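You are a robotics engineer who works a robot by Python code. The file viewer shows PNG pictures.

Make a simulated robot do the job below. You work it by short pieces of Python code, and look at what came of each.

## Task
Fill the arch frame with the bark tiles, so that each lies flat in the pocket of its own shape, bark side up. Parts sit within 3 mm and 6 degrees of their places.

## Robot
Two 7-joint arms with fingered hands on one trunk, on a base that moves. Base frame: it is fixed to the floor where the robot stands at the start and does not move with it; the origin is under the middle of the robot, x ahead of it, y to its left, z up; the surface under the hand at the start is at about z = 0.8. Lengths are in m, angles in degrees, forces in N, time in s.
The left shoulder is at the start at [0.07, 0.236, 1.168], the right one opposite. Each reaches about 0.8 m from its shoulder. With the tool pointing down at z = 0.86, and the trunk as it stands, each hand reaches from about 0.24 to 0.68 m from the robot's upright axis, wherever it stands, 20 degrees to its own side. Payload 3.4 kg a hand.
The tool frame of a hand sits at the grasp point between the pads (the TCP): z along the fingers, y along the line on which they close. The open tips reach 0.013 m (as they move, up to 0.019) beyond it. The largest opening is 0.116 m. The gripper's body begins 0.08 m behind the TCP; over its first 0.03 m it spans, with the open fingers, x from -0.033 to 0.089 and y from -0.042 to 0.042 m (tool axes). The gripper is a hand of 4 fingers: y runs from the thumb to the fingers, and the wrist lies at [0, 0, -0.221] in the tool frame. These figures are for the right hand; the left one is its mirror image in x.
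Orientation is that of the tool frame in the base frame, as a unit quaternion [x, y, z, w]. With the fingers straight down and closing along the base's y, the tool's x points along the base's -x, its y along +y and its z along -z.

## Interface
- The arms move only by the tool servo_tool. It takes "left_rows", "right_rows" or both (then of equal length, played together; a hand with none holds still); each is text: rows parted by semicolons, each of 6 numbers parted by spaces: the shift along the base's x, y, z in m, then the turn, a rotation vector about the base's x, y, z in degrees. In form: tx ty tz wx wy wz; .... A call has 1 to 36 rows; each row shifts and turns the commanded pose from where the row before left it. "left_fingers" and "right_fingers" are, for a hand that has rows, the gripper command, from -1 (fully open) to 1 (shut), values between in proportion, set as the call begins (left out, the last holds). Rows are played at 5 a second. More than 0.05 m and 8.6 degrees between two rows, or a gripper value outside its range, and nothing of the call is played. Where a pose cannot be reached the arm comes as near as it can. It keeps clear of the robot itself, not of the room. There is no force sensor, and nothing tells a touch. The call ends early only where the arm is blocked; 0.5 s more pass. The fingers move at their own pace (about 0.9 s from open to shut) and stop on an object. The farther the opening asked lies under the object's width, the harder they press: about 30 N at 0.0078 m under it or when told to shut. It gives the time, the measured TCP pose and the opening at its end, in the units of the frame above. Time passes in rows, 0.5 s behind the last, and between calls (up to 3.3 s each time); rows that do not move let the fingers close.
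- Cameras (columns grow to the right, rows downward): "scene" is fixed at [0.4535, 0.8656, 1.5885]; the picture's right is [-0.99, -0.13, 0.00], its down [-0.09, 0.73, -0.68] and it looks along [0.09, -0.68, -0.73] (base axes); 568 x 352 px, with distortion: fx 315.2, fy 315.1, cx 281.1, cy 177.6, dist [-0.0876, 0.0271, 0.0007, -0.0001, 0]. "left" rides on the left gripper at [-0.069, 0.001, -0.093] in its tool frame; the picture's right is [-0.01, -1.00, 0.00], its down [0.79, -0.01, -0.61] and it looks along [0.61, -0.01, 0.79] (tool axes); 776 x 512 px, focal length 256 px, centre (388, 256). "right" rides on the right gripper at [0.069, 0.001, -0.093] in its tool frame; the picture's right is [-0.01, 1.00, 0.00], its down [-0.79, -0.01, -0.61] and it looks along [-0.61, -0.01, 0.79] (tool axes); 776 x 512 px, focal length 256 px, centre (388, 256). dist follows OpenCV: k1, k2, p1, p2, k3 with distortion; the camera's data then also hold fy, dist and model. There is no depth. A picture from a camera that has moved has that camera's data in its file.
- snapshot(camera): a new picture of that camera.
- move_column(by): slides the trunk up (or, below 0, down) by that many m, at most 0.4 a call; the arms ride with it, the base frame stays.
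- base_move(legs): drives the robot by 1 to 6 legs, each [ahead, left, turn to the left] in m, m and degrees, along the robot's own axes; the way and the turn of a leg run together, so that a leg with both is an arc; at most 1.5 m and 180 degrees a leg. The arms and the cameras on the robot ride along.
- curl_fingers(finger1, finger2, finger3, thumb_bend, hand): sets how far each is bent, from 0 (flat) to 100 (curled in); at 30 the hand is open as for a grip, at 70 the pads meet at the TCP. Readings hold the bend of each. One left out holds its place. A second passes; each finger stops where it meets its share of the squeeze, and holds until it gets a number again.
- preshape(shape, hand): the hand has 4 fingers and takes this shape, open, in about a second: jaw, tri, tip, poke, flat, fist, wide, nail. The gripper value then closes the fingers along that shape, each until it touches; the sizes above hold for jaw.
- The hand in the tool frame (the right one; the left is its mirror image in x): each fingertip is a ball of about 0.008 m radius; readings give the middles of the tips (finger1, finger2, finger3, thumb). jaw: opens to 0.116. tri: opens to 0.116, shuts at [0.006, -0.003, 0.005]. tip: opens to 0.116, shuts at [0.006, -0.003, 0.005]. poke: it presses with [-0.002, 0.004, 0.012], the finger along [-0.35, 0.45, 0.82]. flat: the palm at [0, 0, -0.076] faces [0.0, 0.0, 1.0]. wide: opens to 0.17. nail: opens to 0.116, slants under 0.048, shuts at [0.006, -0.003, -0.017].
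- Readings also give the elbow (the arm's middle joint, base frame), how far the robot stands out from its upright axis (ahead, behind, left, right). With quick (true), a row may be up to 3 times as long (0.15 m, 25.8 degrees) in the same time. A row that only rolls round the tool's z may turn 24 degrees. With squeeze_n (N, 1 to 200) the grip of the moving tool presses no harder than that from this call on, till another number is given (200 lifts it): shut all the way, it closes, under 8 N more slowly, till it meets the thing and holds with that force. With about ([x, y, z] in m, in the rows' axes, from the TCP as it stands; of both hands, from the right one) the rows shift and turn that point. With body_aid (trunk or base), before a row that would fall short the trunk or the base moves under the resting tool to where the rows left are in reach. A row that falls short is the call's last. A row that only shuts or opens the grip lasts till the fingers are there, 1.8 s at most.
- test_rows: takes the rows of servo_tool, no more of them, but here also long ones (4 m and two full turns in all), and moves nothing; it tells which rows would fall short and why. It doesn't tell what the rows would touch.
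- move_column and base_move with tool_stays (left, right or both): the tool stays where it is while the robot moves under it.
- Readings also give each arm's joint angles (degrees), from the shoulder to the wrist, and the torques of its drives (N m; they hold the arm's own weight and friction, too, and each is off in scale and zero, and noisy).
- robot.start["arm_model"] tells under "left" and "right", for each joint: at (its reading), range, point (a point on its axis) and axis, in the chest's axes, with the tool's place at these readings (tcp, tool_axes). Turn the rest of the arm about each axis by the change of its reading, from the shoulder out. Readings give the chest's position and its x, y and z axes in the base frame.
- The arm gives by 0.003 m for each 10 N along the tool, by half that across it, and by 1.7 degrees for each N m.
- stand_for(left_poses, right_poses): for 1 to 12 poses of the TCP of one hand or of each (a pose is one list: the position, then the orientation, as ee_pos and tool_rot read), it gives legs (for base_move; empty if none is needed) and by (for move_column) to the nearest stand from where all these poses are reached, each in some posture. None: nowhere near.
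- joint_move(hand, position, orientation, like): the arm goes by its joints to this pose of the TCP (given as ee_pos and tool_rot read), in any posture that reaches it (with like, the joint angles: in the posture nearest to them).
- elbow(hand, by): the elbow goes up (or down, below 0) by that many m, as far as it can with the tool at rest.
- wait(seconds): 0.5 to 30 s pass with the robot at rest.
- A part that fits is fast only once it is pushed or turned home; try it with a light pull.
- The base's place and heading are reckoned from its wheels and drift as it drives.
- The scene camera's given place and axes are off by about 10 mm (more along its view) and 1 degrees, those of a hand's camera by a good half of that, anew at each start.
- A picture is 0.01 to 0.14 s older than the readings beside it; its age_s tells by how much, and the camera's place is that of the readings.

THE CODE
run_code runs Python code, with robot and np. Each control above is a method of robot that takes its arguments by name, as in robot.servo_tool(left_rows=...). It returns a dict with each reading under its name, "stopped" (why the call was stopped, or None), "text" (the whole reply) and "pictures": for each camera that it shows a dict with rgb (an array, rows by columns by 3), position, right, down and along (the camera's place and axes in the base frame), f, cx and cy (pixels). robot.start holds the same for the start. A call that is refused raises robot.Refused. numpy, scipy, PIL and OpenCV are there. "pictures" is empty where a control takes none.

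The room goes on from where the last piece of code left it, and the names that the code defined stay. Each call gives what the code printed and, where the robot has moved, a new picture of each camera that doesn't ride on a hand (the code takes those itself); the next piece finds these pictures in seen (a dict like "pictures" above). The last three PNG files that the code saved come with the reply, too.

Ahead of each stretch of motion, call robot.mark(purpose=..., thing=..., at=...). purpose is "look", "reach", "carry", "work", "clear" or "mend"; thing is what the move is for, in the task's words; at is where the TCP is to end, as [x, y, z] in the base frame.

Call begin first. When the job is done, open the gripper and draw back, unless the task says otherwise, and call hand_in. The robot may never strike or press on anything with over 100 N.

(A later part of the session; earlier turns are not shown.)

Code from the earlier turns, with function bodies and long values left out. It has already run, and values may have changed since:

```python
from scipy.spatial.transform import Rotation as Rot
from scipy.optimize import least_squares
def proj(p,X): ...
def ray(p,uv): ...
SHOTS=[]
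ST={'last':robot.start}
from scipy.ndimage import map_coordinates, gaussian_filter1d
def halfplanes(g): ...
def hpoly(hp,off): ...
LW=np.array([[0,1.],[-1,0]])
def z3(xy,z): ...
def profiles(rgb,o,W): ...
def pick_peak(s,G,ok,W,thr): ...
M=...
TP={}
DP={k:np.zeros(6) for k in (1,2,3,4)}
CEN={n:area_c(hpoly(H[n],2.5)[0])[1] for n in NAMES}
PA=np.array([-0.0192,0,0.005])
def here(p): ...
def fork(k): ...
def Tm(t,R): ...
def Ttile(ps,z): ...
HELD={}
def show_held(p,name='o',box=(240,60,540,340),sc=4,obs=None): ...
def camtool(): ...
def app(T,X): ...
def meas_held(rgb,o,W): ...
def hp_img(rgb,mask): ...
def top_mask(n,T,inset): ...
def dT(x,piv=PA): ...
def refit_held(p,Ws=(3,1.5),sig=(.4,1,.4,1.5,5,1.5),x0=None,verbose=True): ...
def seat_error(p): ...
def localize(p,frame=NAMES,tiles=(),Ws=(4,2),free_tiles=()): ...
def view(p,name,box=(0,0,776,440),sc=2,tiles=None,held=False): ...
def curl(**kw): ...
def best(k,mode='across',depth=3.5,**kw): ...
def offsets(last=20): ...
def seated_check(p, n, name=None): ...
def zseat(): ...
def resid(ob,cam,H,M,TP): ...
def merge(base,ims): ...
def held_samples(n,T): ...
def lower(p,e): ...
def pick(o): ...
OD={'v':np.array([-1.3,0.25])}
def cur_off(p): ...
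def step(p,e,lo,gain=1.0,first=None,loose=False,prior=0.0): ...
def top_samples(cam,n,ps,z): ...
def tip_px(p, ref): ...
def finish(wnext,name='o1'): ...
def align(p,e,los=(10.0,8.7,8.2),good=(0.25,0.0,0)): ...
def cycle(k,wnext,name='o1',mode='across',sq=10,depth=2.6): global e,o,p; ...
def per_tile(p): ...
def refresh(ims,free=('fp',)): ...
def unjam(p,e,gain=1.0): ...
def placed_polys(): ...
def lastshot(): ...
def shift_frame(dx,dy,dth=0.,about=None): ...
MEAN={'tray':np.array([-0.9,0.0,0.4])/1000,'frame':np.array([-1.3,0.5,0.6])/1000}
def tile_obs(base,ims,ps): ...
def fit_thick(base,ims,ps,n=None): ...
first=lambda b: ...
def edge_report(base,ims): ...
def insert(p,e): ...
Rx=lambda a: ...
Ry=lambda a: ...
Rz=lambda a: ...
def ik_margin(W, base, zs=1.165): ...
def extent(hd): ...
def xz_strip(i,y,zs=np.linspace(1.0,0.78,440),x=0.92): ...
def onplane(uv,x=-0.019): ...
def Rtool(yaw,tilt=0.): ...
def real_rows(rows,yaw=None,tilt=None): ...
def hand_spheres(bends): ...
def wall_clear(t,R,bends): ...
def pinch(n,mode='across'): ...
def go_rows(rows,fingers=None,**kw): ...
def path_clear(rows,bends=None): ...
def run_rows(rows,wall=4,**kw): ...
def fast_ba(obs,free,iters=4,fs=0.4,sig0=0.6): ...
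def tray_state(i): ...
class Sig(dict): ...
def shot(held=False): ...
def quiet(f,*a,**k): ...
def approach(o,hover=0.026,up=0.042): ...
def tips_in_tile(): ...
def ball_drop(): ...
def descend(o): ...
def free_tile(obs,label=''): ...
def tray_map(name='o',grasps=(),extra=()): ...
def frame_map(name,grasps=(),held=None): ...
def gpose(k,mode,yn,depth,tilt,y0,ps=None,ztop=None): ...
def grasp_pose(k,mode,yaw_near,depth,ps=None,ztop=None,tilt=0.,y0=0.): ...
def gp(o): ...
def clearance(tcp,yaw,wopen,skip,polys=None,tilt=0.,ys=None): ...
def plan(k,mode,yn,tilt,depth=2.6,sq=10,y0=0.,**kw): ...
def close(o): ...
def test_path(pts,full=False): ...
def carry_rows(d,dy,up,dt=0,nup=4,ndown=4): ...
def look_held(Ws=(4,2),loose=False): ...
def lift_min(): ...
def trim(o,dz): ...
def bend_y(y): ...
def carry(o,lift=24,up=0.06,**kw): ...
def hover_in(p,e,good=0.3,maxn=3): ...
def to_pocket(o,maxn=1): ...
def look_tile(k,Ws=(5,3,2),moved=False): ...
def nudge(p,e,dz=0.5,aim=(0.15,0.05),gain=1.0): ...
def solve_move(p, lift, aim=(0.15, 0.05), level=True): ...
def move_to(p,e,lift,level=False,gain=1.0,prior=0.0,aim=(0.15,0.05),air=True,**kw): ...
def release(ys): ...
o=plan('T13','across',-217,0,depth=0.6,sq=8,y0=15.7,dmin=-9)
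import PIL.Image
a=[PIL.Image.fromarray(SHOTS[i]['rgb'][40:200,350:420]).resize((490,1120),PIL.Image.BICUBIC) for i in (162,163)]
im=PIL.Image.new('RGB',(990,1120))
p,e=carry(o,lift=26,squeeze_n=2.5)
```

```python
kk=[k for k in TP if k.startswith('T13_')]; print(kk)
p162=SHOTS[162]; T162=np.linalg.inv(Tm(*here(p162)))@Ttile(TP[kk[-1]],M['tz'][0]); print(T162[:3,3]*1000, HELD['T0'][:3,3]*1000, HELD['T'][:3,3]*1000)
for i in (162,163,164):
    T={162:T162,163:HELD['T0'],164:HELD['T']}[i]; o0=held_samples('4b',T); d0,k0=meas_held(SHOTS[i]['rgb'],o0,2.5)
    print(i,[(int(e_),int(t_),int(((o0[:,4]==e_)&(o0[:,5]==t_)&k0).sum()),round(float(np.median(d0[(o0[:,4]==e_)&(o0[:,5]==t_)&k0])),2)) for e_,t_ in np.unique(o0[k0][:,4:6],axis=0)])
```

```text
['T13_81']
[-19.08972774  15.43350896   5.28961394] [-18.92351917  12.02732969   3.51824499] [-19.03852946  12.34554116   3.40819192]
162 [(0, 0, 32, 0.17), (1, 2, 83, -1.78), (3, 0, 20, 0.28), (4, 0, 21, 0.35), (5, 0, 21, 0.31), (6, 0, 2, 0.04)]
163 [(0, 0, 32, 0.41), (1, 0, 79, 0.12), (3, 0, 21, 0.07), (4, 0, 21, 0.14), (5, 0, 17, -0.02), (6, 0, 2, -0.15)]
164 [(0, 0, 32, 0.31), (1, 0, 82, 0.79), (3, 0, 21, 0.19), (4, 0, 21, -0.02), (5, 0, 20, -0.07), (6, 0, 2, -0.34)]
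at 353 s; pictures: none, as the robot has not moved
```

```python
def top_only(n,T,inset=2.4):
    cam=camtool(); q=hpoly(halfplanes(M['g'])[n],inset)[0]; xy=(q-CEN[n])@LW.T/1000; out=[]
    for i in range(len(xy)):
        a,b=xy[i],xy[(i+1)%len(xy)]; Ln=np.linalg.norm(b-a)
        if Ln<0.008: continue
        t=(b-a)/Ln; nn=np.array([t[1],-t[0]]); m=int((Ln-0.004)/0.001); pts=a+(0.002+(np.arange(m)+.5)*(Ln-0.004)/m)[:,None]*t
        X=z3(pts,0.); uv=proj(cam,app(T,X)); tt=uv[-1]-uv[0]; tt/=np.linalg.norm(tt); ni=np.array([tt[1],-tt[0]])
        if (proj(cam,app(T,X[0]+np.r_[nn,0]*1e-4))-uv[0])@ni<0: ni=-ni
        out.append(np.c_[uv,np.tile(ni,(m,1)),np.full(m,i),np.zeros(m),X])
    return np.vstack(out)
def meas_top(p,o,W=2.5):
    d,ok=meas_held(p['rgb'],o,W)
    s,pr=profiles(p['rgb'],o,W); G=-gaussian_filter1d(pr[...,0]*.6+pr[...,1]*.4,2,axis=1,order=1)*4
    d1,k1=pick_peak(s,G,np.ones_like(G,bool),W,5); e1=o[:,4]==1
    ball=np.min(np.linalg.norm(o[:,None,:2]-proj(camtool(),p['tips'][[0,3]])[None],axis=-1),1)<24
    return np.where(e1,d1,d),np.where(e1,k1,ok)&~ball
def rel_fit(p,p0,T0,Tinit,wtex=0.5,wedge=1.0,sig=(3,5,3,3,5,3),n='4b'):
    cam=camtool(); o0=top_only(n,T0); d0,k0=meas_top(p0,o0); bias={e:np.median(d0[k0&(o0[:,4]==e)]) for e in np.unique(o0[k0,4])}
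    I0=hp_img(p0['rgb'],top_mask(n,T0,1.5)); vv,uu=np.nonzero(top_mask(n,T0,2.5)); sel=(vv+uu)%2==0; vv,uu=vv[sel],uu[sel]
    Ti=np.linalg.inv(T0); rr=ray(cam,np.c_[uu,vv].astype(float))@Ti[:3,:3].T; c0=app(Ti,cam['position']); Xt=c0-rr*(c0[2]/rr[:,2])[:,None]; ref=I0[vv,uu]
    D=Tinit@Ti; x=np.r_[(app(D,PA)-PA)*1000,np.degrees(Rot.from_matrix(D[:3,:3]).as_rotvec())]
    for it in range(3):
        T=dT(x)@T0; o=top_only(n,T); d,ok=meas_top(p,o); ok&=np.isin(o[:,4],list(bias)); o=o[ok]; d=d[ok]-np.array([bias[e] for e in o[:,4]])
        uvm=o[:,:2]+d[:,None]*o[:,2:4]; I1=hp_img(p['rgb'],top_mask(n,T,1.5))
        def f(x,raw=False):
            T=dT(x)@T0; r=((proj(cam,app(T,o[:,6:9]))-uvm)*o[:,2:4]).sum(1)
            uv=proj(cam,app(T,Xt)); cur=map_coordinates(I1,[uv[:,1],uv[:,0]],order=1); rt=cur/cur.std()-ref/ref.std()
            if raw: return r,1-np.mean(rt**2)/2
            return np.r_[np.sign(r)*np.sqrt(np.log1p((r/0.4)**2))*0.8*wedge,rt*wtex,x/np.array(sig)]
        x=least_squares(f,x,lambda x:np.stack([(f(x+e*0.02)-f(x-e*0.02))/0.04 for e in np.eye(6)],1),max_nfev=20).x
    r,ncc=f(x,True); T=dT(x)@T0
    print(p['id'],'w',wtex,wedge,'x',x.round(2),'pos',(T[:3,3]*1000).round(2),'ncc',round(ncc,3),'mad',round(1.48*np.median(abs(r)),2),len(r),{int(k):round(v,2) for k,v in bias.items()}); return T,x
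Tkeep=HELD['T'].copy(); p=SHOTS[164]
for q,Ti_ in ((SHOTS[163],HELD['T0']),(p,Tkeep)):
    for wt,we in ((0.5,1),(0.5,0.01),(0.01,1)):
        T,x=rel_fit(q,p162,T162,Ti_,wt,we)
        if q is p: HELD['T']=T; seat_error(p)
HELD['T']=Tkeep
```

```text
163 w 0.5 1 x [ 0.42 -3.4  -1.83  1.76  0.57  1.05] pos [-18.95  12.02   3.94] ncc 0.952 mad 0.15 163 {0: np.float64(0.17), 1: np.float64(-0.01), 3: np.float64(0.34), 4: np.float64(0.29), 5: np.float64(0.29)}
163 w 0.5 0.01 x [ 0.54 -3.36 -1.53  1.24  0.75  1.22] pos [-18.87  12.07   4.09] ncc 0.953 mad 0.35 163 {0: np.float64(0.17), 1: np.float64(-0.01), 3: np.float64(0.34), 4: np.float64(0.29), 5: np.float64(0.29)}
163 w 0.01 1 x [ 0.47 -3.43 -2.64  2.34 -0.51  1.03] pos [-18.91  11.98   3.27] ncc 0.908 mad 0.15 163 {0: np.float64(0.17), 1: np.float64(-0.01), 3: np.float64(0.34), 4: np.float64(0.29), 5: np.float64(0.29)}
164 w 0.5 1 x [ 0.03 -3.32 -2.29  0.84 -1.03  1.07] pos [-19.36  12.1    3.22] ncc 0.873 mad 0.33 174 {0: np.float64(0.17), 1: np.float64(-0.01), 3: np.float64(0.34), 4: np.float64(0.29), 5: np.float64(0.29)}
  seat {'dxy': [-0.29, -0.28], 'dth': -0.1, 'lift': 25.49, 'lo': 24.57, 'hi': 26.89, 'gap': 0.33, 'tilt': [0.94, 1.14]}
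164 w 0.5 0.01 x [ 0.78 -2.97 -0.67  0.44  0.1   1.08] pos [-18.6   12.46   4.74] ncc 0.883 mad 0.55 176 {0: np.float64(0.17), 1: np.float64(-0.01), 3: np.float64(0.34), 4: np.float64(0.29), 5: np.float64(0.29)}
  seat {'dxy': [0.33, 0.79], 'dth': -0.11, 'lift': 23.97, 'lo': 23.77, 'hi': 24.14, 'gap': -0.21, 'tilt': [0.41, 0.07]}
164 w 0.01 1 x [-0.09 -3.51 -3.89  1.81 -2.56  0.94] pos [-19.46  11.91   1.88] ncc 0.744 mad 0.2 175 {0: np.float64(0.17), 1: np.float64(-0.01), 3: np.float64(0.34), 4: np.float64(0.29), 5: np.float64(0.29)}
  seat {'dxy': [-0.88, -0.84], 'dth': 0.03, 'lift': 26.86, 'lo': 24.8, 'hi': 29.97, 'gap': -0.22, 'tilt': [2.09, 2.55]}
at 353 s; pictures: none, as the robot has not moved
```

```python
Ta,_=rel_fit(SHOTS[163],p162,T162,HELD['T0'],0.5,0.3)
Tb,_=rel_fit(p,SHOTS[163],Ta,Tkeep,0.5,0.01); Tc,xc=rel_fit(p,p162,T162,Tkeep,0.5,0.35)
for T in (Tb,Tc): HELD['T']=T; seat_error(p)
```

```text
163 w 0.5 0.3 x [ 0.49 -3.36 -1.63  1.42  0.69  1.12] pos [-18.9   12.06   4.04] ncc 0.953 mad 0.21 163 {0: np.float64(0.17), 1: np.float64(-0.01), 3: np.float64(0.34), 4: np.float64(0.29), 5: np.float64(0.29)}
164 w 0.5 0.01 x [ 0.42  0.51  1.15 -0.79 -0.24 -0.07] pos [-18.45  12.56   5.03] ncc 0.882 mad 0.54 176 {0: np.float64(0.07), 1: np.float64(0.08), 3: np.float64(0.44), 4: np.float64(0.4), 5: np.float64(0.2)}
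164 w 0.5 0.35 x [ 0.62 -3.03 -1.02  0.53 -0.19  1.06] pos [-18.76  12.4    4.41] ncc 0.883 mad 0.4 176 {0: np.float64(0.17), 1: np.float64(-0.01), 3: np.float64(0.34), 4: np.float64(0.29), 5: np.float64(0.29)}
  seat {'dxy': [0.39, 1.05], 'dth': -0.08, 'lift': 23.67, 'lo': 23.46, 'hi': 24.05, 'gap': -0.45, 'tilt': [0.55, -0.31]}
  seat {'dxy': [0.21, 0.54], 'dth': -0.09, 'lift': 24.29, 'lo': 23.91, 'hi': 24.78, 'gap': 0.08, 'tilt': [0.54, 0.35]}
at 353 s; pictures: none, as the robot has not moved
```

```python
HELD['T']=Tc.copy(); REF=dict(p=p,T=Tc.copy()); look_held0=look_held
def look_held(Ws=(4,2),loose=False):
    p=shot(True); localize(p,Ws=Ws); T,x=rel_fit(p,REF['p'],REF['T'],HELD['T'],0.5,0.7,sig=(1,2,0.6,2,2,2),n=HELD['n']); HELD['T']=T; HELD['x']=x
    e=seat_error(p); p['e']=e; return p,e
e=seat_error(p); print(tips_in_tile()[:,2].round(1))
lift_t=19.5-11.5-tips_in_tile()[3,2]+1.9; print(lift_t)
p,e=move_to(p,e,lift_t,prior=0.5,aim=(0.1,-0.2)); show_held(p,box=(240,20,540,340),sc=3.5)
```

```text
seat {'dxy': [0.21, 0.54], 'dth': -0.09, 'lift': 24.29, 'lo': 23.91, 'hi': 24.78, 'gap': 0.08, 'tilt': [0.54, 0.35]}
[-0.8 45.7 18.1  0.3]
9.63962134473619
 t 353.8  pos [0.6125 0.4078 0.8572] yaw -96.2 q [ 68 112 -94  89 100 -67 -12] elbow z 1.1925 A [35.8  5.4 -9.   4. ]
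  im 165  f:51/0.60/0.00 o:44/0.45/0.00 s:498/0.33/0.04 dpose [ 0.48  0.66  0.76 -0.06 -0.05 -0.1 ]
165 w 0.5 0.7 x [-0.  0.  0.  0. -0. -0.] pos [-18.76  12.4    4.41] ncc 0.969 mad 0.33 165 {0: np.float64(0.17), 1: np.float64(1.21), 3: np.float64(0.54), 4: np.float64(0.35), 5: np.float64(0.2)}
  seat {'dxy': [0.34, 1.48], 'dth': -0.05, 'lift': 9.76, 'lo': 9.35, 'hi': 10.28, 'gap': -0.8, 'tilt': [0.56, 0.38]}
  asked [-0.12 -0.27] -14.65 [0.   0.09] got [  0.12   0.94 -14.54] off [-0.92  2.2   1.15] tq [0.47, 5.4, 5.52, -0.88]
at 354 s; pictures: scene, o.png
```

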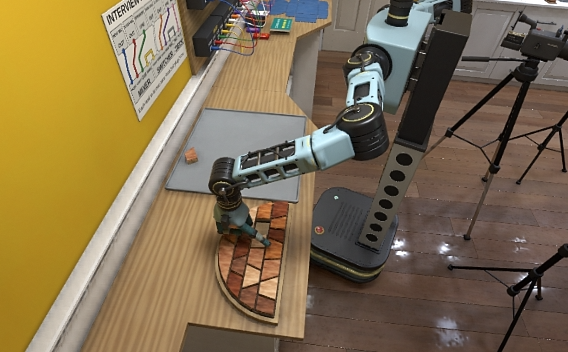

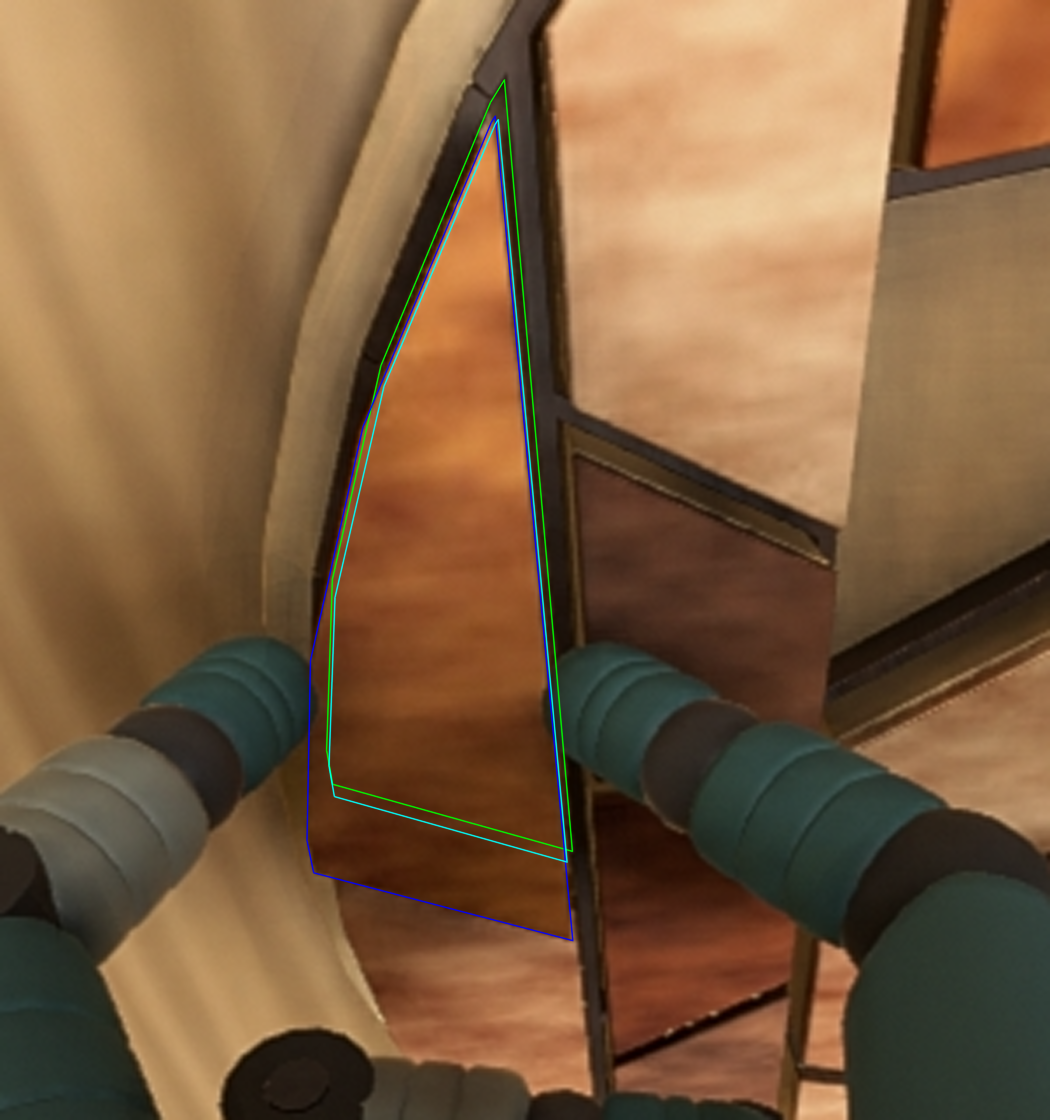

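```python
def rel_fit(p,p0,T0,Tinit,wtex=0.5,wedge=1.0,sig=(3,5,3,3,5,3),n='4b',_f=rel_fit):
    return _f(p,p0,T0,dT(np.array([.2,.2,.2,.1,.1,.1]))@Tinit,wtex,wedge,sig,n)
refresh([152,153,158,160,164,165,148,141])
T,x=rel_fit(p,REF['p'],REF['T'],HELD['T'],0.5,0.7,sig=(1,2,0.6,2,2,2)); HELD['T']=T; HELD['x']=x; e=seat_error(p); print(DP[165].round(2),cur_off(p))
for ob in p['obs']: print(ob['kind'],ob['n'],[(int(l),int(t),int(((ob['lab']==l)&(ob['top']==t)).sum()),round(float(np.median(ob['r'][(ob['lab']==l)&(ob['top']==t)])),2)) for l,t in sorted(set(zip(ob['lab'],ob['top'])))])
view(p,'o',box=(240,0,640,340),sc=3,tiles=[])
```

```text
f:694/0.10/0.00 o:300/0.14/0.00 s:3572/0.17/0.02 fp [480.26 434.76   0.05] {'3a': [-0.27, -0.54, -0.14], '1a': [-0.31, 0.3, -0.06], '1b': [-0.54, -0.35, 0.23], '1c': [-0.32, 0.23, 0.17], '3e': [-0.48, -0.16, -0.02], '1e': [-0.13, 0.35, -0.18], '1g': [0.2, -0.77, 0.33], '2f': [0.43, 0.58, -0.14], '3c': [-0.05, -0.34, 0.52], '3d': [-0.39, 0.2, -0.08], '1d': [-0.07, 0.11, -0.38], '3b': [-0.56, -0.81, -0.18], '2d': [0.08, 0.35, 0.01], '1f': [-0.41, -0.75, 0.12], '2c': [-0.35, -0.2, -0.03], '2b': [-0.39, 0.14, 0.7], '2a': [-0.69, 0.5, 0.28], '4a': [-0.3, 0.09, 0.71]}
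165 w 0.5 0.7 x [ 0.23  0.13  0.36  0.44  0.34 -0.07] pos [-18.52  12.54   4.87] ncc 0.968 mad 0.3 164 {0: np.float64(0.17), 1: np.float64(1.21), 3: np.float64(0.54), 4: np.float64(0.35), 5: np.float64(0.2)}
  seat {'dxy': [0.42, 1.84], 'dth': 0.09, 'lift': 8.99, 'lo': 8.61, 'hi': 9.33, 'gap': -1.14, 'tilt': [1.05, -0.09]}
[ 0.41  0.43  0.49  0.03  0.04 -0.09] [-0.98663534  1.96861391]
f 2e [(0, 0, 14, 0.07), (2, 0, 11, 0.03), (3, 1, 26, -0.04)]
o out [(8, 1, 15, 0.24), (9, 1, 26, -0.18), (10, 1, 3, -0.2)]
s 3a [(0, 0, 3, -0.15), (17, 0, 1, 0.0), (18, 0, 4, -0.08)]
s 3e [(0, 0, 59, 0.01), (2, 0, 23, 0.07), (8, 0, 8, 0.23)]
s 1e [(0, 0, 25, -0.04), (2, 0, 20, -0.29), (3, 1, 27, -0.03)]
s 1g [(2, 0, 22, -0.09)]
s 2f [(0, 0, 18, 0.01), (2, 0, 31, -0.01)]
s 3c [(0, 0, 2, -0.16), (2, 0, 14, 0.43)]
s 3d [(0, 0, 11, 0.04), (3, 1, 18, 0.01)]
s 1d [(0, 0, 18, -0.04), (3, 1, 7, 0.51)]
s 3b [(0, 0, 8, -0.17)]
s 2d [(0, 0, 17, -0.1), (3, 1, 22, 0.18)]
s 1f [(0, 0, 40, 0.04), (2, 0, 29, 0.06), (3, 1, 34, 0.0)]
s 2b [(1, 1, 2, -0.74), (2, 0, 3, 0.1)]
s 2a [(1, 1, 1, 0.61), (19, 0, 3, 0.23)]
s 4a [(0, 0, 15, 0.13), (12, 0, 2, 0.16), (13, 0, 8, -0.09), (14, 0, 2, -1.19), (15, 0, 1, -2.03)]
at 354 s; pictures: o.png
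```

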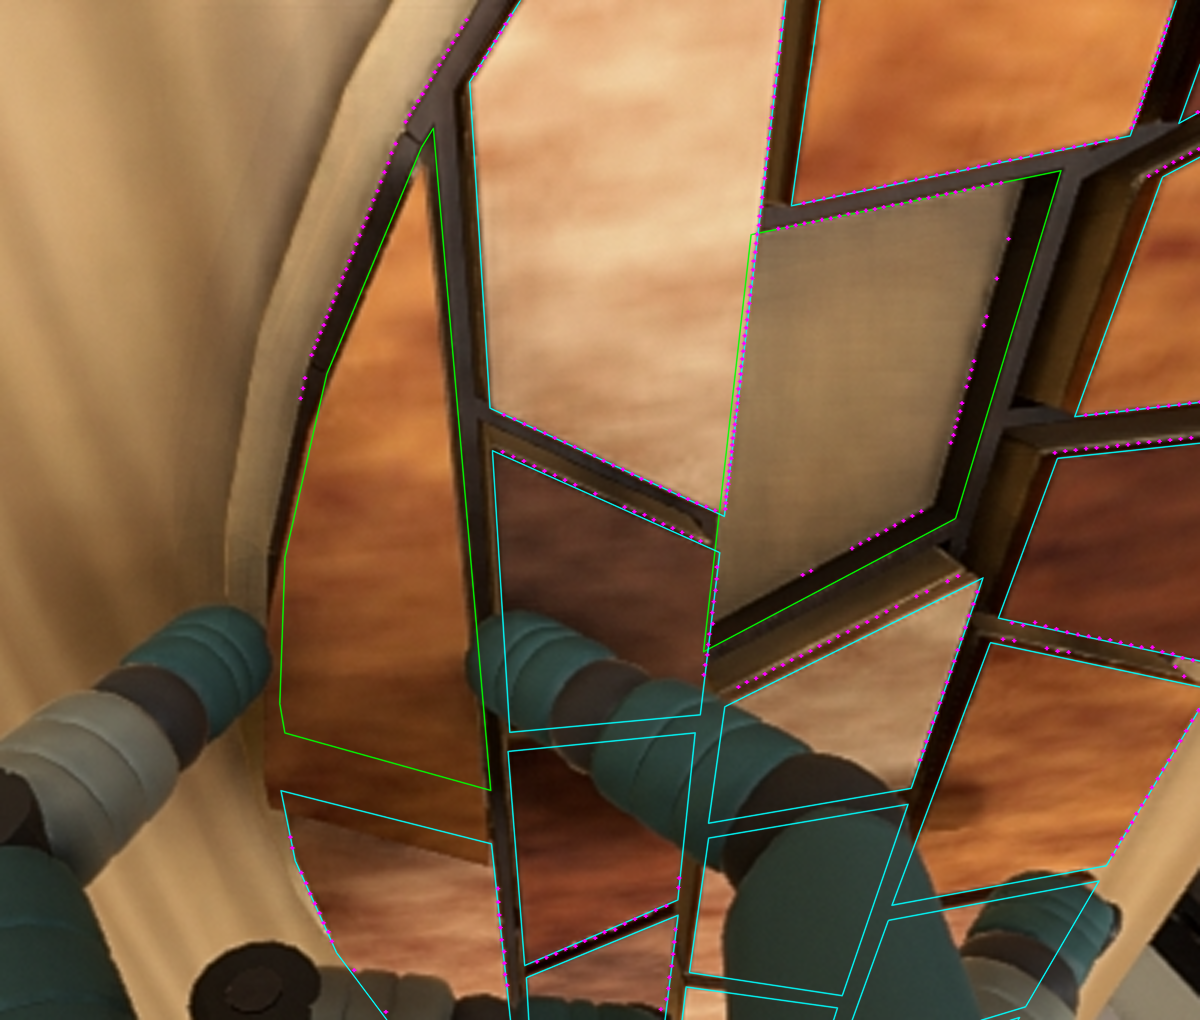

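```python
p,e=move_to(p,e,e['lift'],gain=0.55,aim=(0.1,-0.1)); show_held(p,box=(240,20,540,340),sc=3.5)
```

```text
t 354.5  pos [0.6143 0.4054 0.8582] yaw -96.2 q [ 68 112 -93  89  99 -67 -12] elbow z 1.1949 A [35.8  5.4 -9.   4. ]
  im 166  f:84/0.08/0.00 o:12/0.28/0.00 s:507/0.15/0.03 dpose [-0.42 -0.17  0.76  0.08  0.11 -0.11]
166 w 0.5 0.7 x [ 0.23  0.15  0.45  0.19  0.32 -0.05] pos [-18.52  12.55   4.9 ] ncc 0.969 mad 0.31 176 {0: np.float64(0.17), 1: np.float64(1.21), 3: np.float64(0.54), 4: np.float64(0.35), 5: np.float64(0.2)}
  seat {'dxy': [0.84, -0.07], 'dth': 0.02, 'lift': 9.46, 'lo': 9.18, 'hi': 9.71, 'gap': -0.12, 'tilt': [0.77, -0.07]}
  asked [-0.16 -1.06] 0.0 [ 0.   -0.05] got [ 0.32 -1.89  0.5 ] off [-0.51  1.14  1.39] tq [0.34, 5.69, 5.86, -1.0]
at 354 s; pictures: scene, o.png
```

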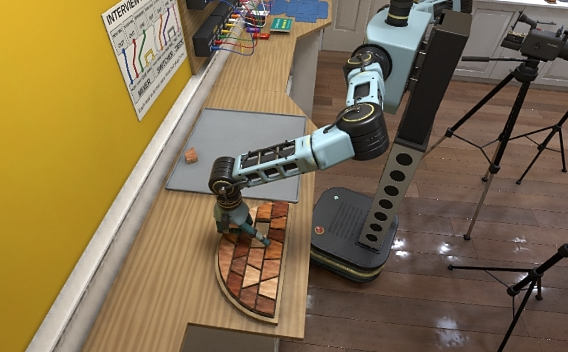

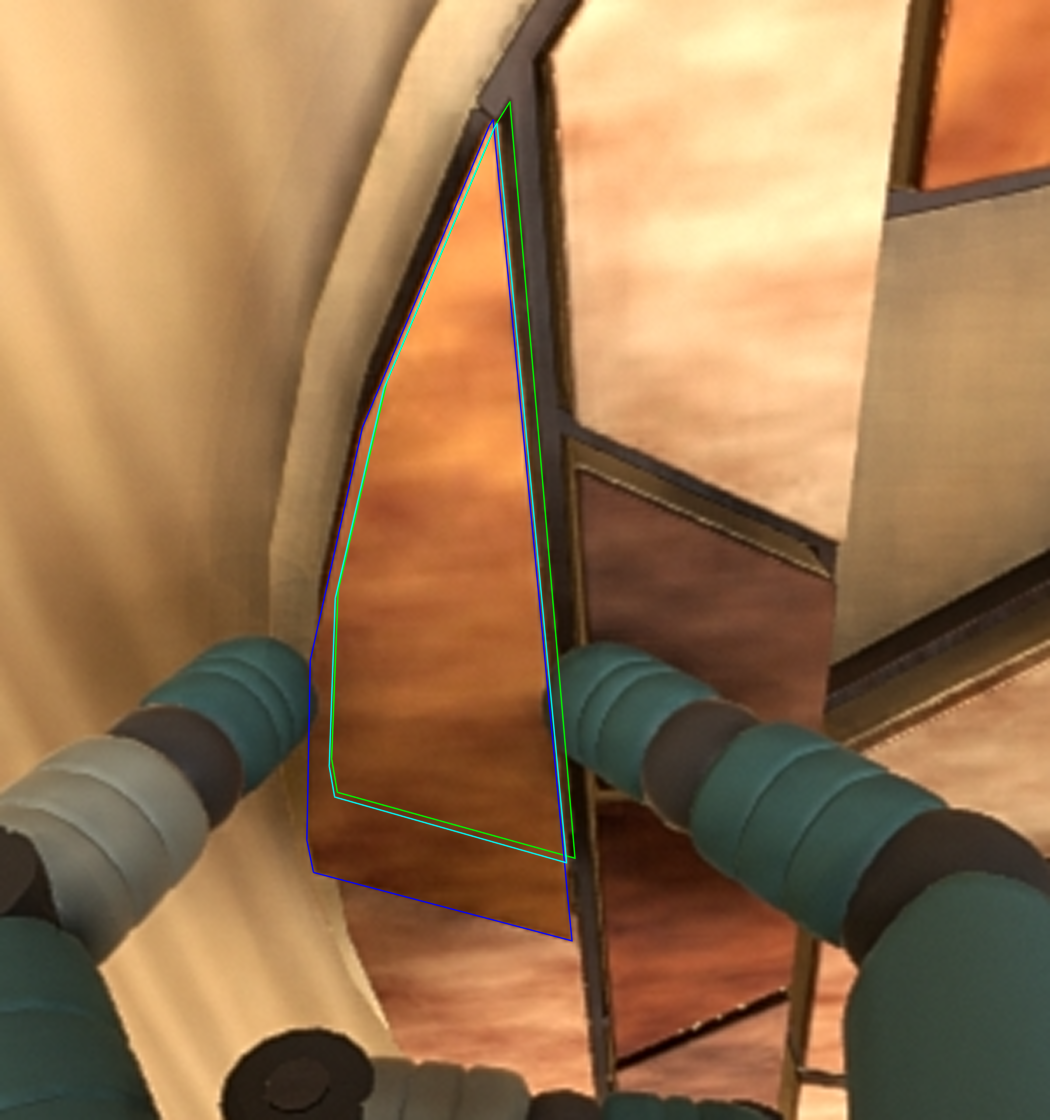

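```python
p=release((None,-14.0)); x=seated_check(p,'4b'); view(p,'o',box=(240,20,540,340),sc=3.5,tiles=[]); print(ST['last']['left_bend'])
```

```text
t 355.5  pos [0.6145 0.4058 0.8578] yaw -96.2 q [ 68 112 -93  89  99 -67 -12] elbow z 1.1957 A [ 35.8   5.4 -14.1   4.7]
  im 167  f:72/0.10/0.00 o:65/0.26/0.00 s:641/0.17/0.04 dpose [-0.4  -0.31  0.75  0.06  0.13 -0.11]
  seated 4b off [-0.58 -0.3   0.32] n 125 mad 0.23 out 0.14
  free fit 4b dz 1.73 tilt [-0.8  0.1] mad 0.14
[51.0, 100.0, 0.0, 65.0]
at 355 s; pictures: scene, o.png
```

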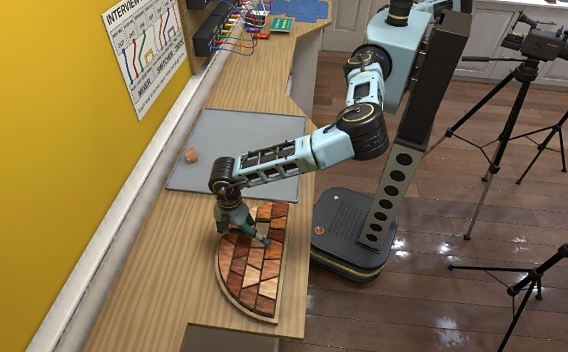

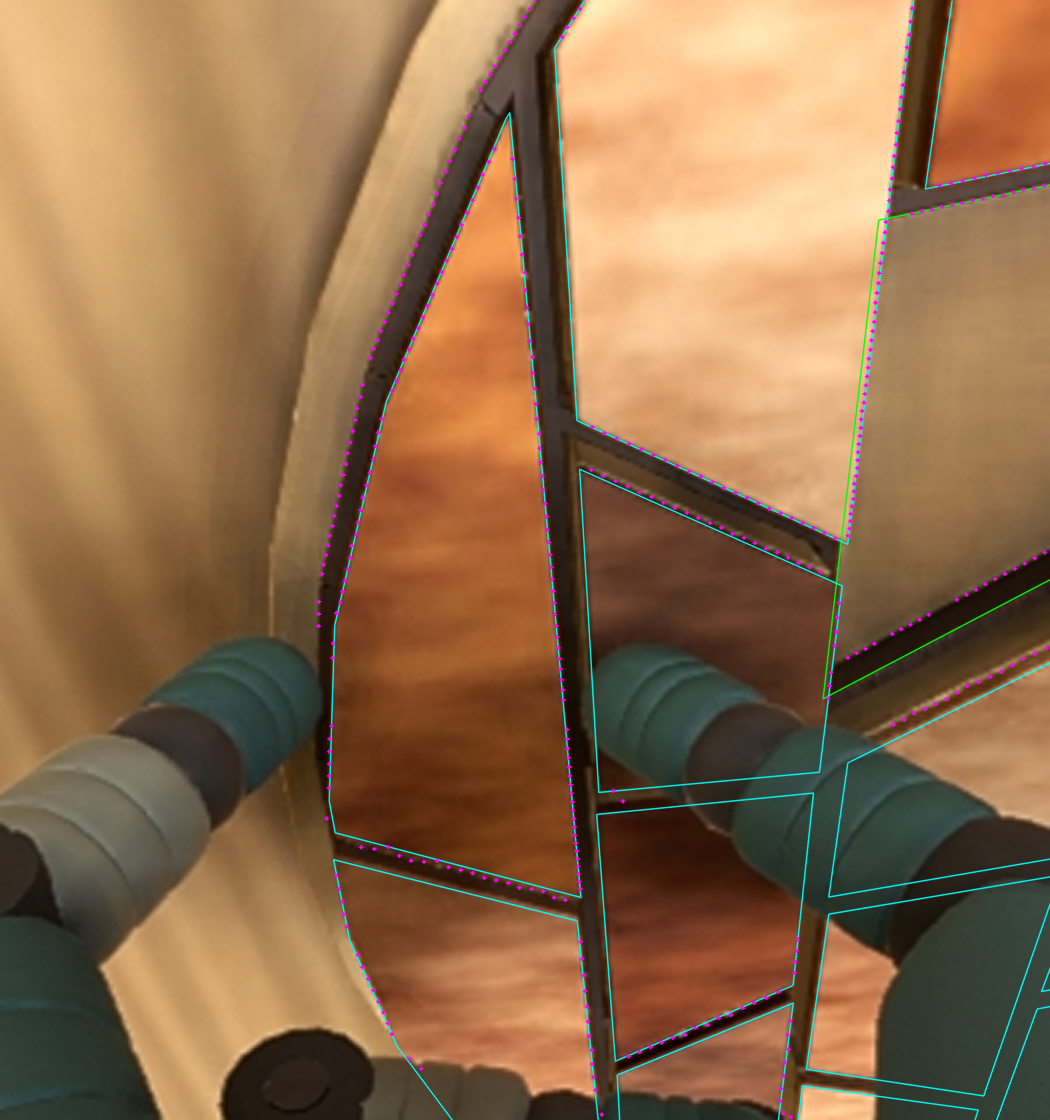

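```python
look_held=look_held0
tg,_,_=gpose('T16','across',-59,0.7,-13,16.9); robot.mark(purpose='reach',thing='bark tile',at=list(map(float,tg)))
curl(finger1=bend_y(47.5))
o=plan('T16','across',-59,-13,depth=0.7,sq=8,y0=16.9,yp=-270,dmin=-9)
p=approach(o); tips=np.array(ST['last']['left_fingertips'])*1000; print(tips[[0,3]],wall_clear(*here(p),ST['last']['left_bend']))
view(p,'o',box=(150,20,600,400),sc=2.6)
```

```text
t 356.8  pos [0.6145 0.4057 0.8579] yaw -96.2 q [ 68 112 -93  89  99 -67 -12] elbow z 1.1957 A [ 43.7   5.1 -15.2   3.7]
plan T16 2e across pick [0.824 0.095 0.825] -59 place [0.564 0.346 0.843] -270 w 37.4 side gaps 0.1 5.4 tray clear (99.0, '') frame clear (-11.8, '3e') wall 10.6 every row is in reach
 t 360.6  pos [0.8271 0.0964 0.8495] yaw -59.2 q [ 70  64 -79  73  91 -69  57] elbow z 1.1246 A [ 49.1   5.2 -15.2   3.7]
  im 168  t:101/0.18/0.00 dpose [-0.33 -0.06  1.12 -0.   -0.01  0.02] T16 2e moved [-0.15 -0.19  0.09] fit 100 0.21 4
[[-18.8  49.1   5.2]
 [-18.2 -15.2   3.7]] 8.301548919728074
at 361 s; pictures: scene, o.png
```

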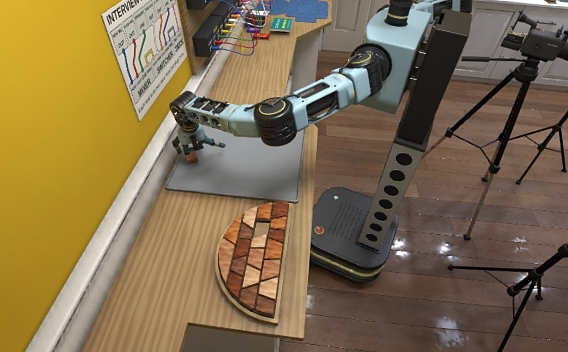

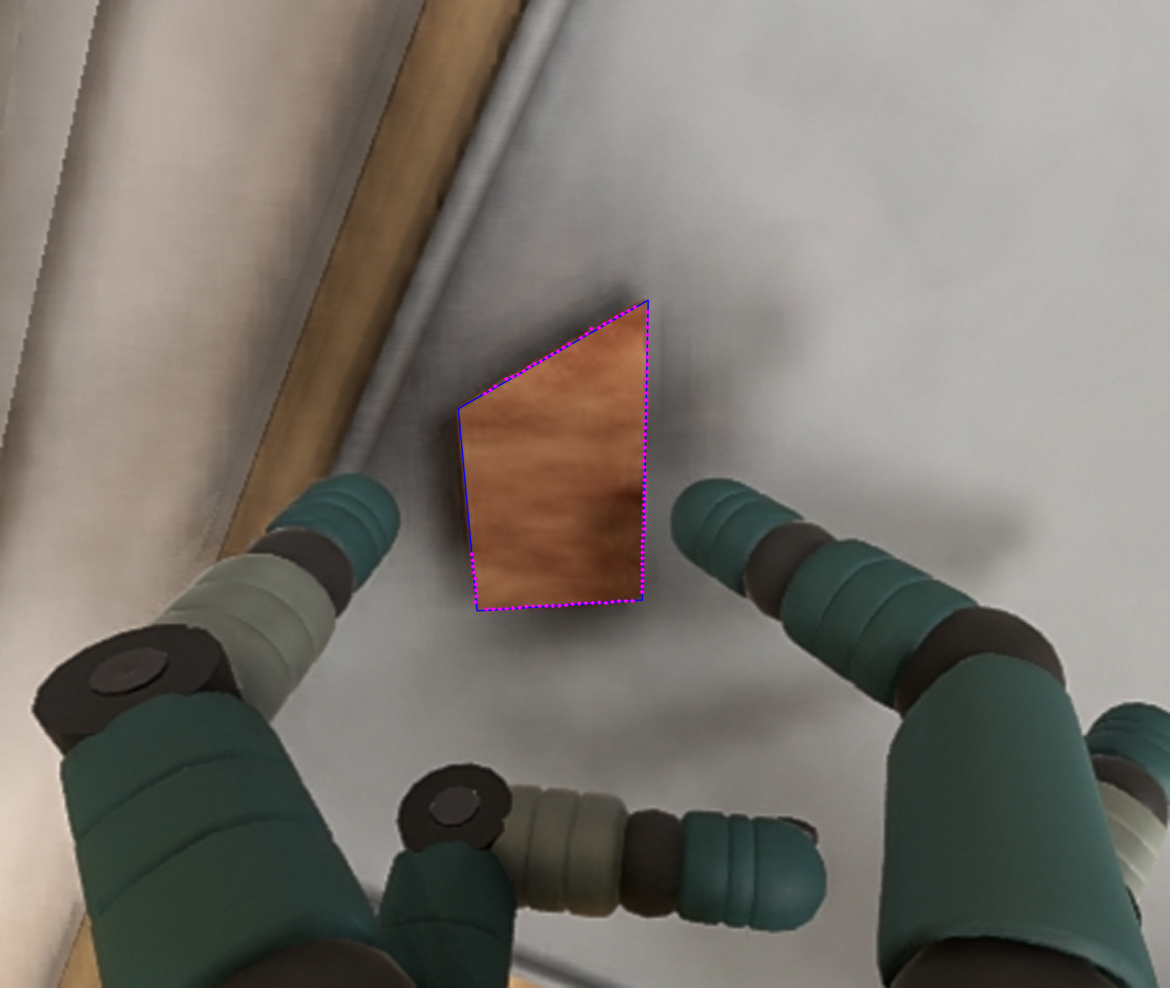

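```python
o['depth']=0.9
p=descend(o); print('depth',o['depth']-o['e'][2]); ppre=p; Tpre=np.linalg.inv(Tm(*here(p)))@Ttile(TP['T16'],M['tz'][0])
view(p,'o',box=(200,100,520,330),sc=3.5)
```

```text
t 361.8  pos [0.8239 0.0955 0.8242] yaw -59.2 q [ 67  64 -80  71  91 -65  56] elbow z 1.1177 A [ 49.1   5.2 -15.2   3.7]
  im 169  t:89/0.26/0.02 dpose [-0.74  0.17  1.15  0.01 -0.01  0.01] T16 2e moved [ 0.04 -0.03 -0.  ] fit 87 0.31 4
  grasp error (tool axes) [-0.5   0.39  0.09] 0.08 off [-1.46  0.07  1.49]
depth 0.8085130867638727
at 362 s; pictures: scene, o.png
```

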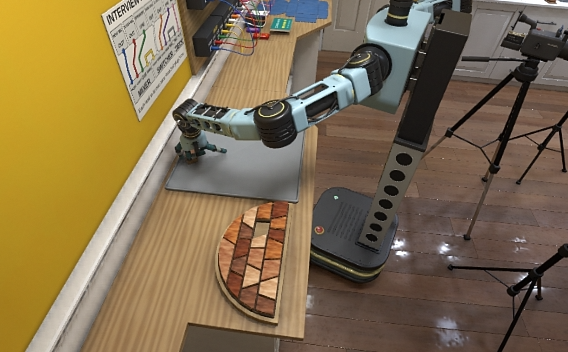

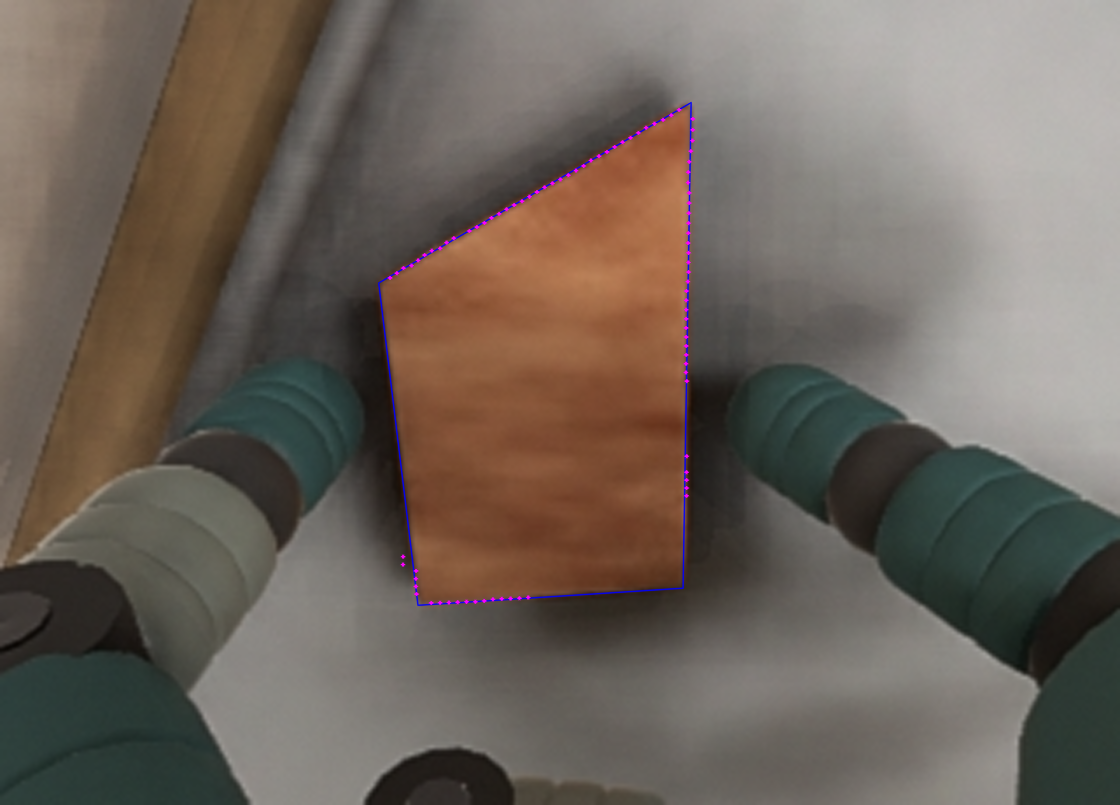

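```python
o['y0']=16.3; p=close(o); print(tips_in_tile().round(1)); show_held(p)
```

```text
t 363.7  pos [0.8239 0.0953 0.8242] yaw -59.2 q [ 67  64 -80  71  91 -65  56] elbow z 1.1177 A [42.5  4.7 -7.5  3.7]
  im 170  t:91/0.22/0.02 dpose [ 0.    0.    0.33  0.   -0.01 -0.  ] T16 2e moved [ 0.91  0.12 -0.44] fit 87 0.31 4
  squeeze 3.43 tips over top [-1.3 35.1  8.6 -0.4]
[[-25.2   1.   -1.3]
 [ 39.3 -45.8  35.1]
 [113.6 -39.7   8.6]
 [ 24.8   0.7  -0.4]]
at 364 s; pictures: scene, o.png
```

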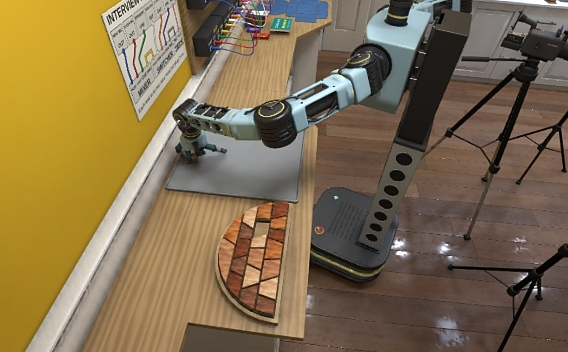

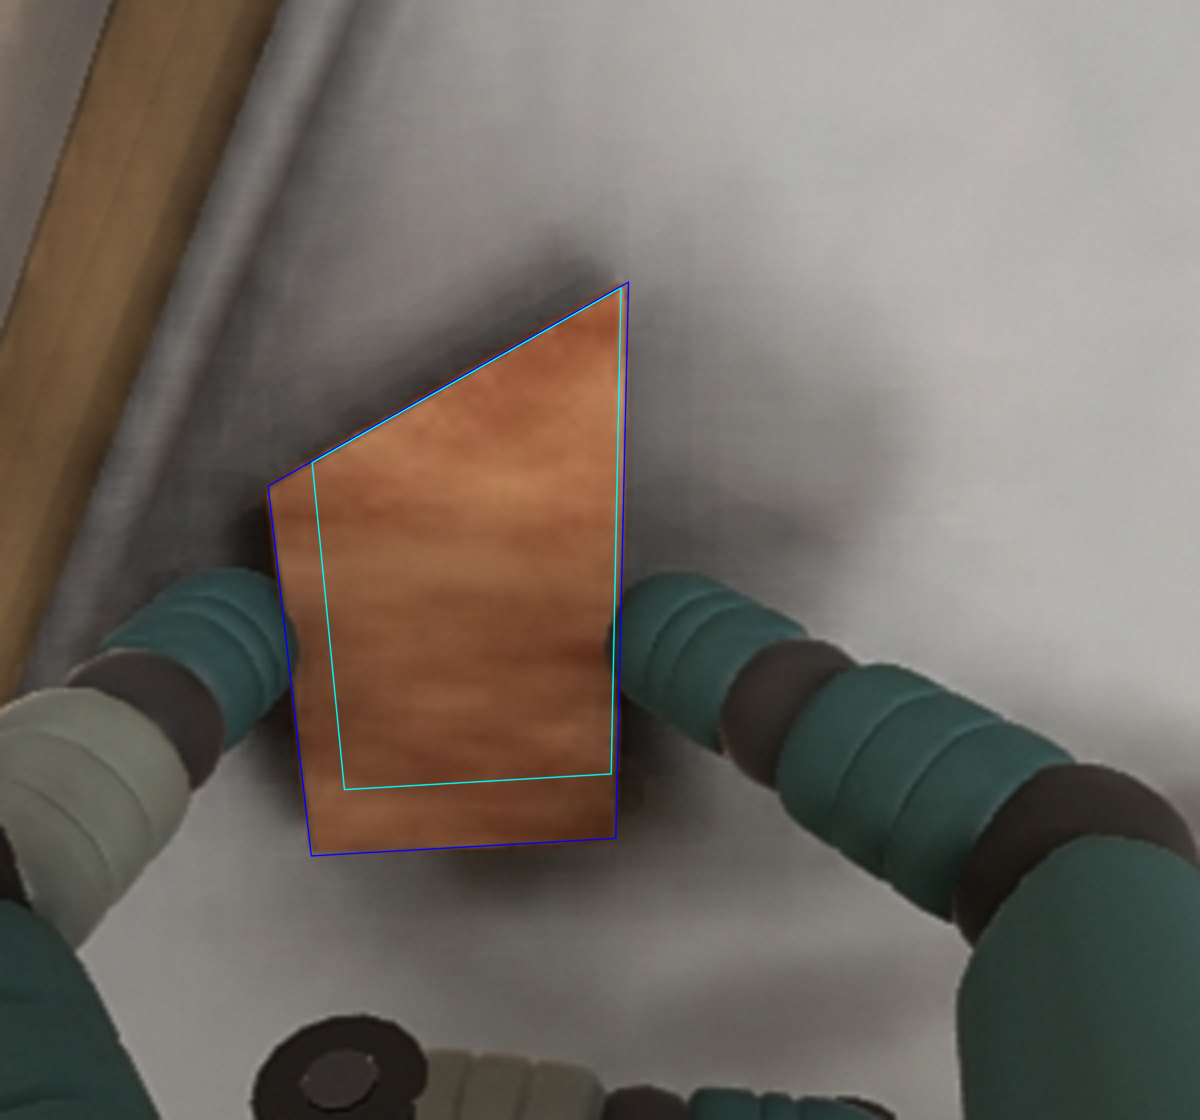

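```python
MEAN['frame']=np.array([-0.0021,-0.0002,0.0008]); OD['v']=np.array([-1.7,-0.3])
p,e=carry(o,lift=25,squeeze_n=2.3); print(tips_in_tile()[:,2].round(1),lift_min()); show_held(p)
def meas_top(p,o,W=2.5):
    d,ok=meas_held(p['rgb'],o,W); ball=np.min(np.linalg.norm(o[:,None,:2]-proj(camtool(),p['tips'][[0,3]])[None],axis=-1),1)<24
    return d,ok&~ball
Tk=HELD['T'].copy(); print(Tpre[:3,3]*1000,HELD['T0'][:3,3]*1000,Tk[:3,3]*1000)
for wt,we in ((0.5,1),(0.5,0.3),(0.5,0.01)):
    HELD['T'],_=rel_fit(p,ppre,Tpre,Tk,wt,we,n='2e'); seat_error(p)
HELD['T']=Tk
```

```text
t 371.9  pos [0.5667 0.3495 0.868 ] yaw 90.6 q [  64  122  -91  118   78  -68 -157] elbow z 1.218 A [42.5  4.7 -9.2  4.9]
  im 171  s:507/0.37/0.12 dpose [-0.46 -0.66  1.1   0.03  0.02  0.02]
  in hand [-0.19 -0.49  1.89 -2.68  1.01 -0.09] edges [(0, 130, np.float64(0.24))] ncc 0.85
  seat {'dxy': [0.96, 1.23], 'dth': 0.88, 'lift': 25.32, 'lo': 23.7, 'hi': 26.75, 'gap': -0.6, 'tilt': [2.56, 1.26]}
[-1.4 36.9 13.9  0.6] 9.752934656049543
[-18.34603932  16.86625805   3.99204893] [-18.21792236  17.29899064   3.17135679] [-18.4198983   16.69822645   4.23649837]
171 w 0.5 1 x [ 0.25  0.13  0.64 -0.65  1.41 -0.13] pos [-18.08  16.98   4.42] ncc 0.852 mad 0.2 120 {0: np.float64(0.57), 1: np.float64(0.26), 2: np.float64(0.08), 3: np.float64(-0.02)}
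  seat {'dxy': [1.35, 0.81], 'dth': 0.9, 'lift': 25.05, 'lo': 23.8, 'hi': 26.0, 'gap': -1.01, 'tilt': [0.58, 1.63]}
171 w 0.5 0.3 x [ 0.24  0.11  0.6  -1.65  0.61  0.42] pos [-18.24  16.94   4.1 ] ncc 0.854 mad 0.55 121 {0: np.float64(0.57), 1: np.float64(0.26), 2: np.float64(0.08), 3: np.float64(-0.02)}
  seat {'dxy': [1.01, 1.16], 'dth': 0.59, 'lift': 25.4, 'lo': 24.32, 'hi': 26.35, 'gap': -0.54, 'tilt': [1.69, 0.85]}
171 w 0.5 0.01 x [ 0.2   0.08  0.5  -1.83  0.29  0.55] pos [-18.31  16.91   3.95] ncc 0.854 mad 0.63 121 {0: np.float64(0.57), 1: np.float64(0.26), 2: np.float64(0.08), 3: np.float64(-0.02)}
  seat {'dxy': [0.97, 1.31], 'dth': 0.5, 'lift': 25.56, 'lo': 24.63, 'hi': 26.43, 'gap': -0.46, 'tilt': [1.9, 0.52]}
at 372 s; pictures: scene, o.png
```

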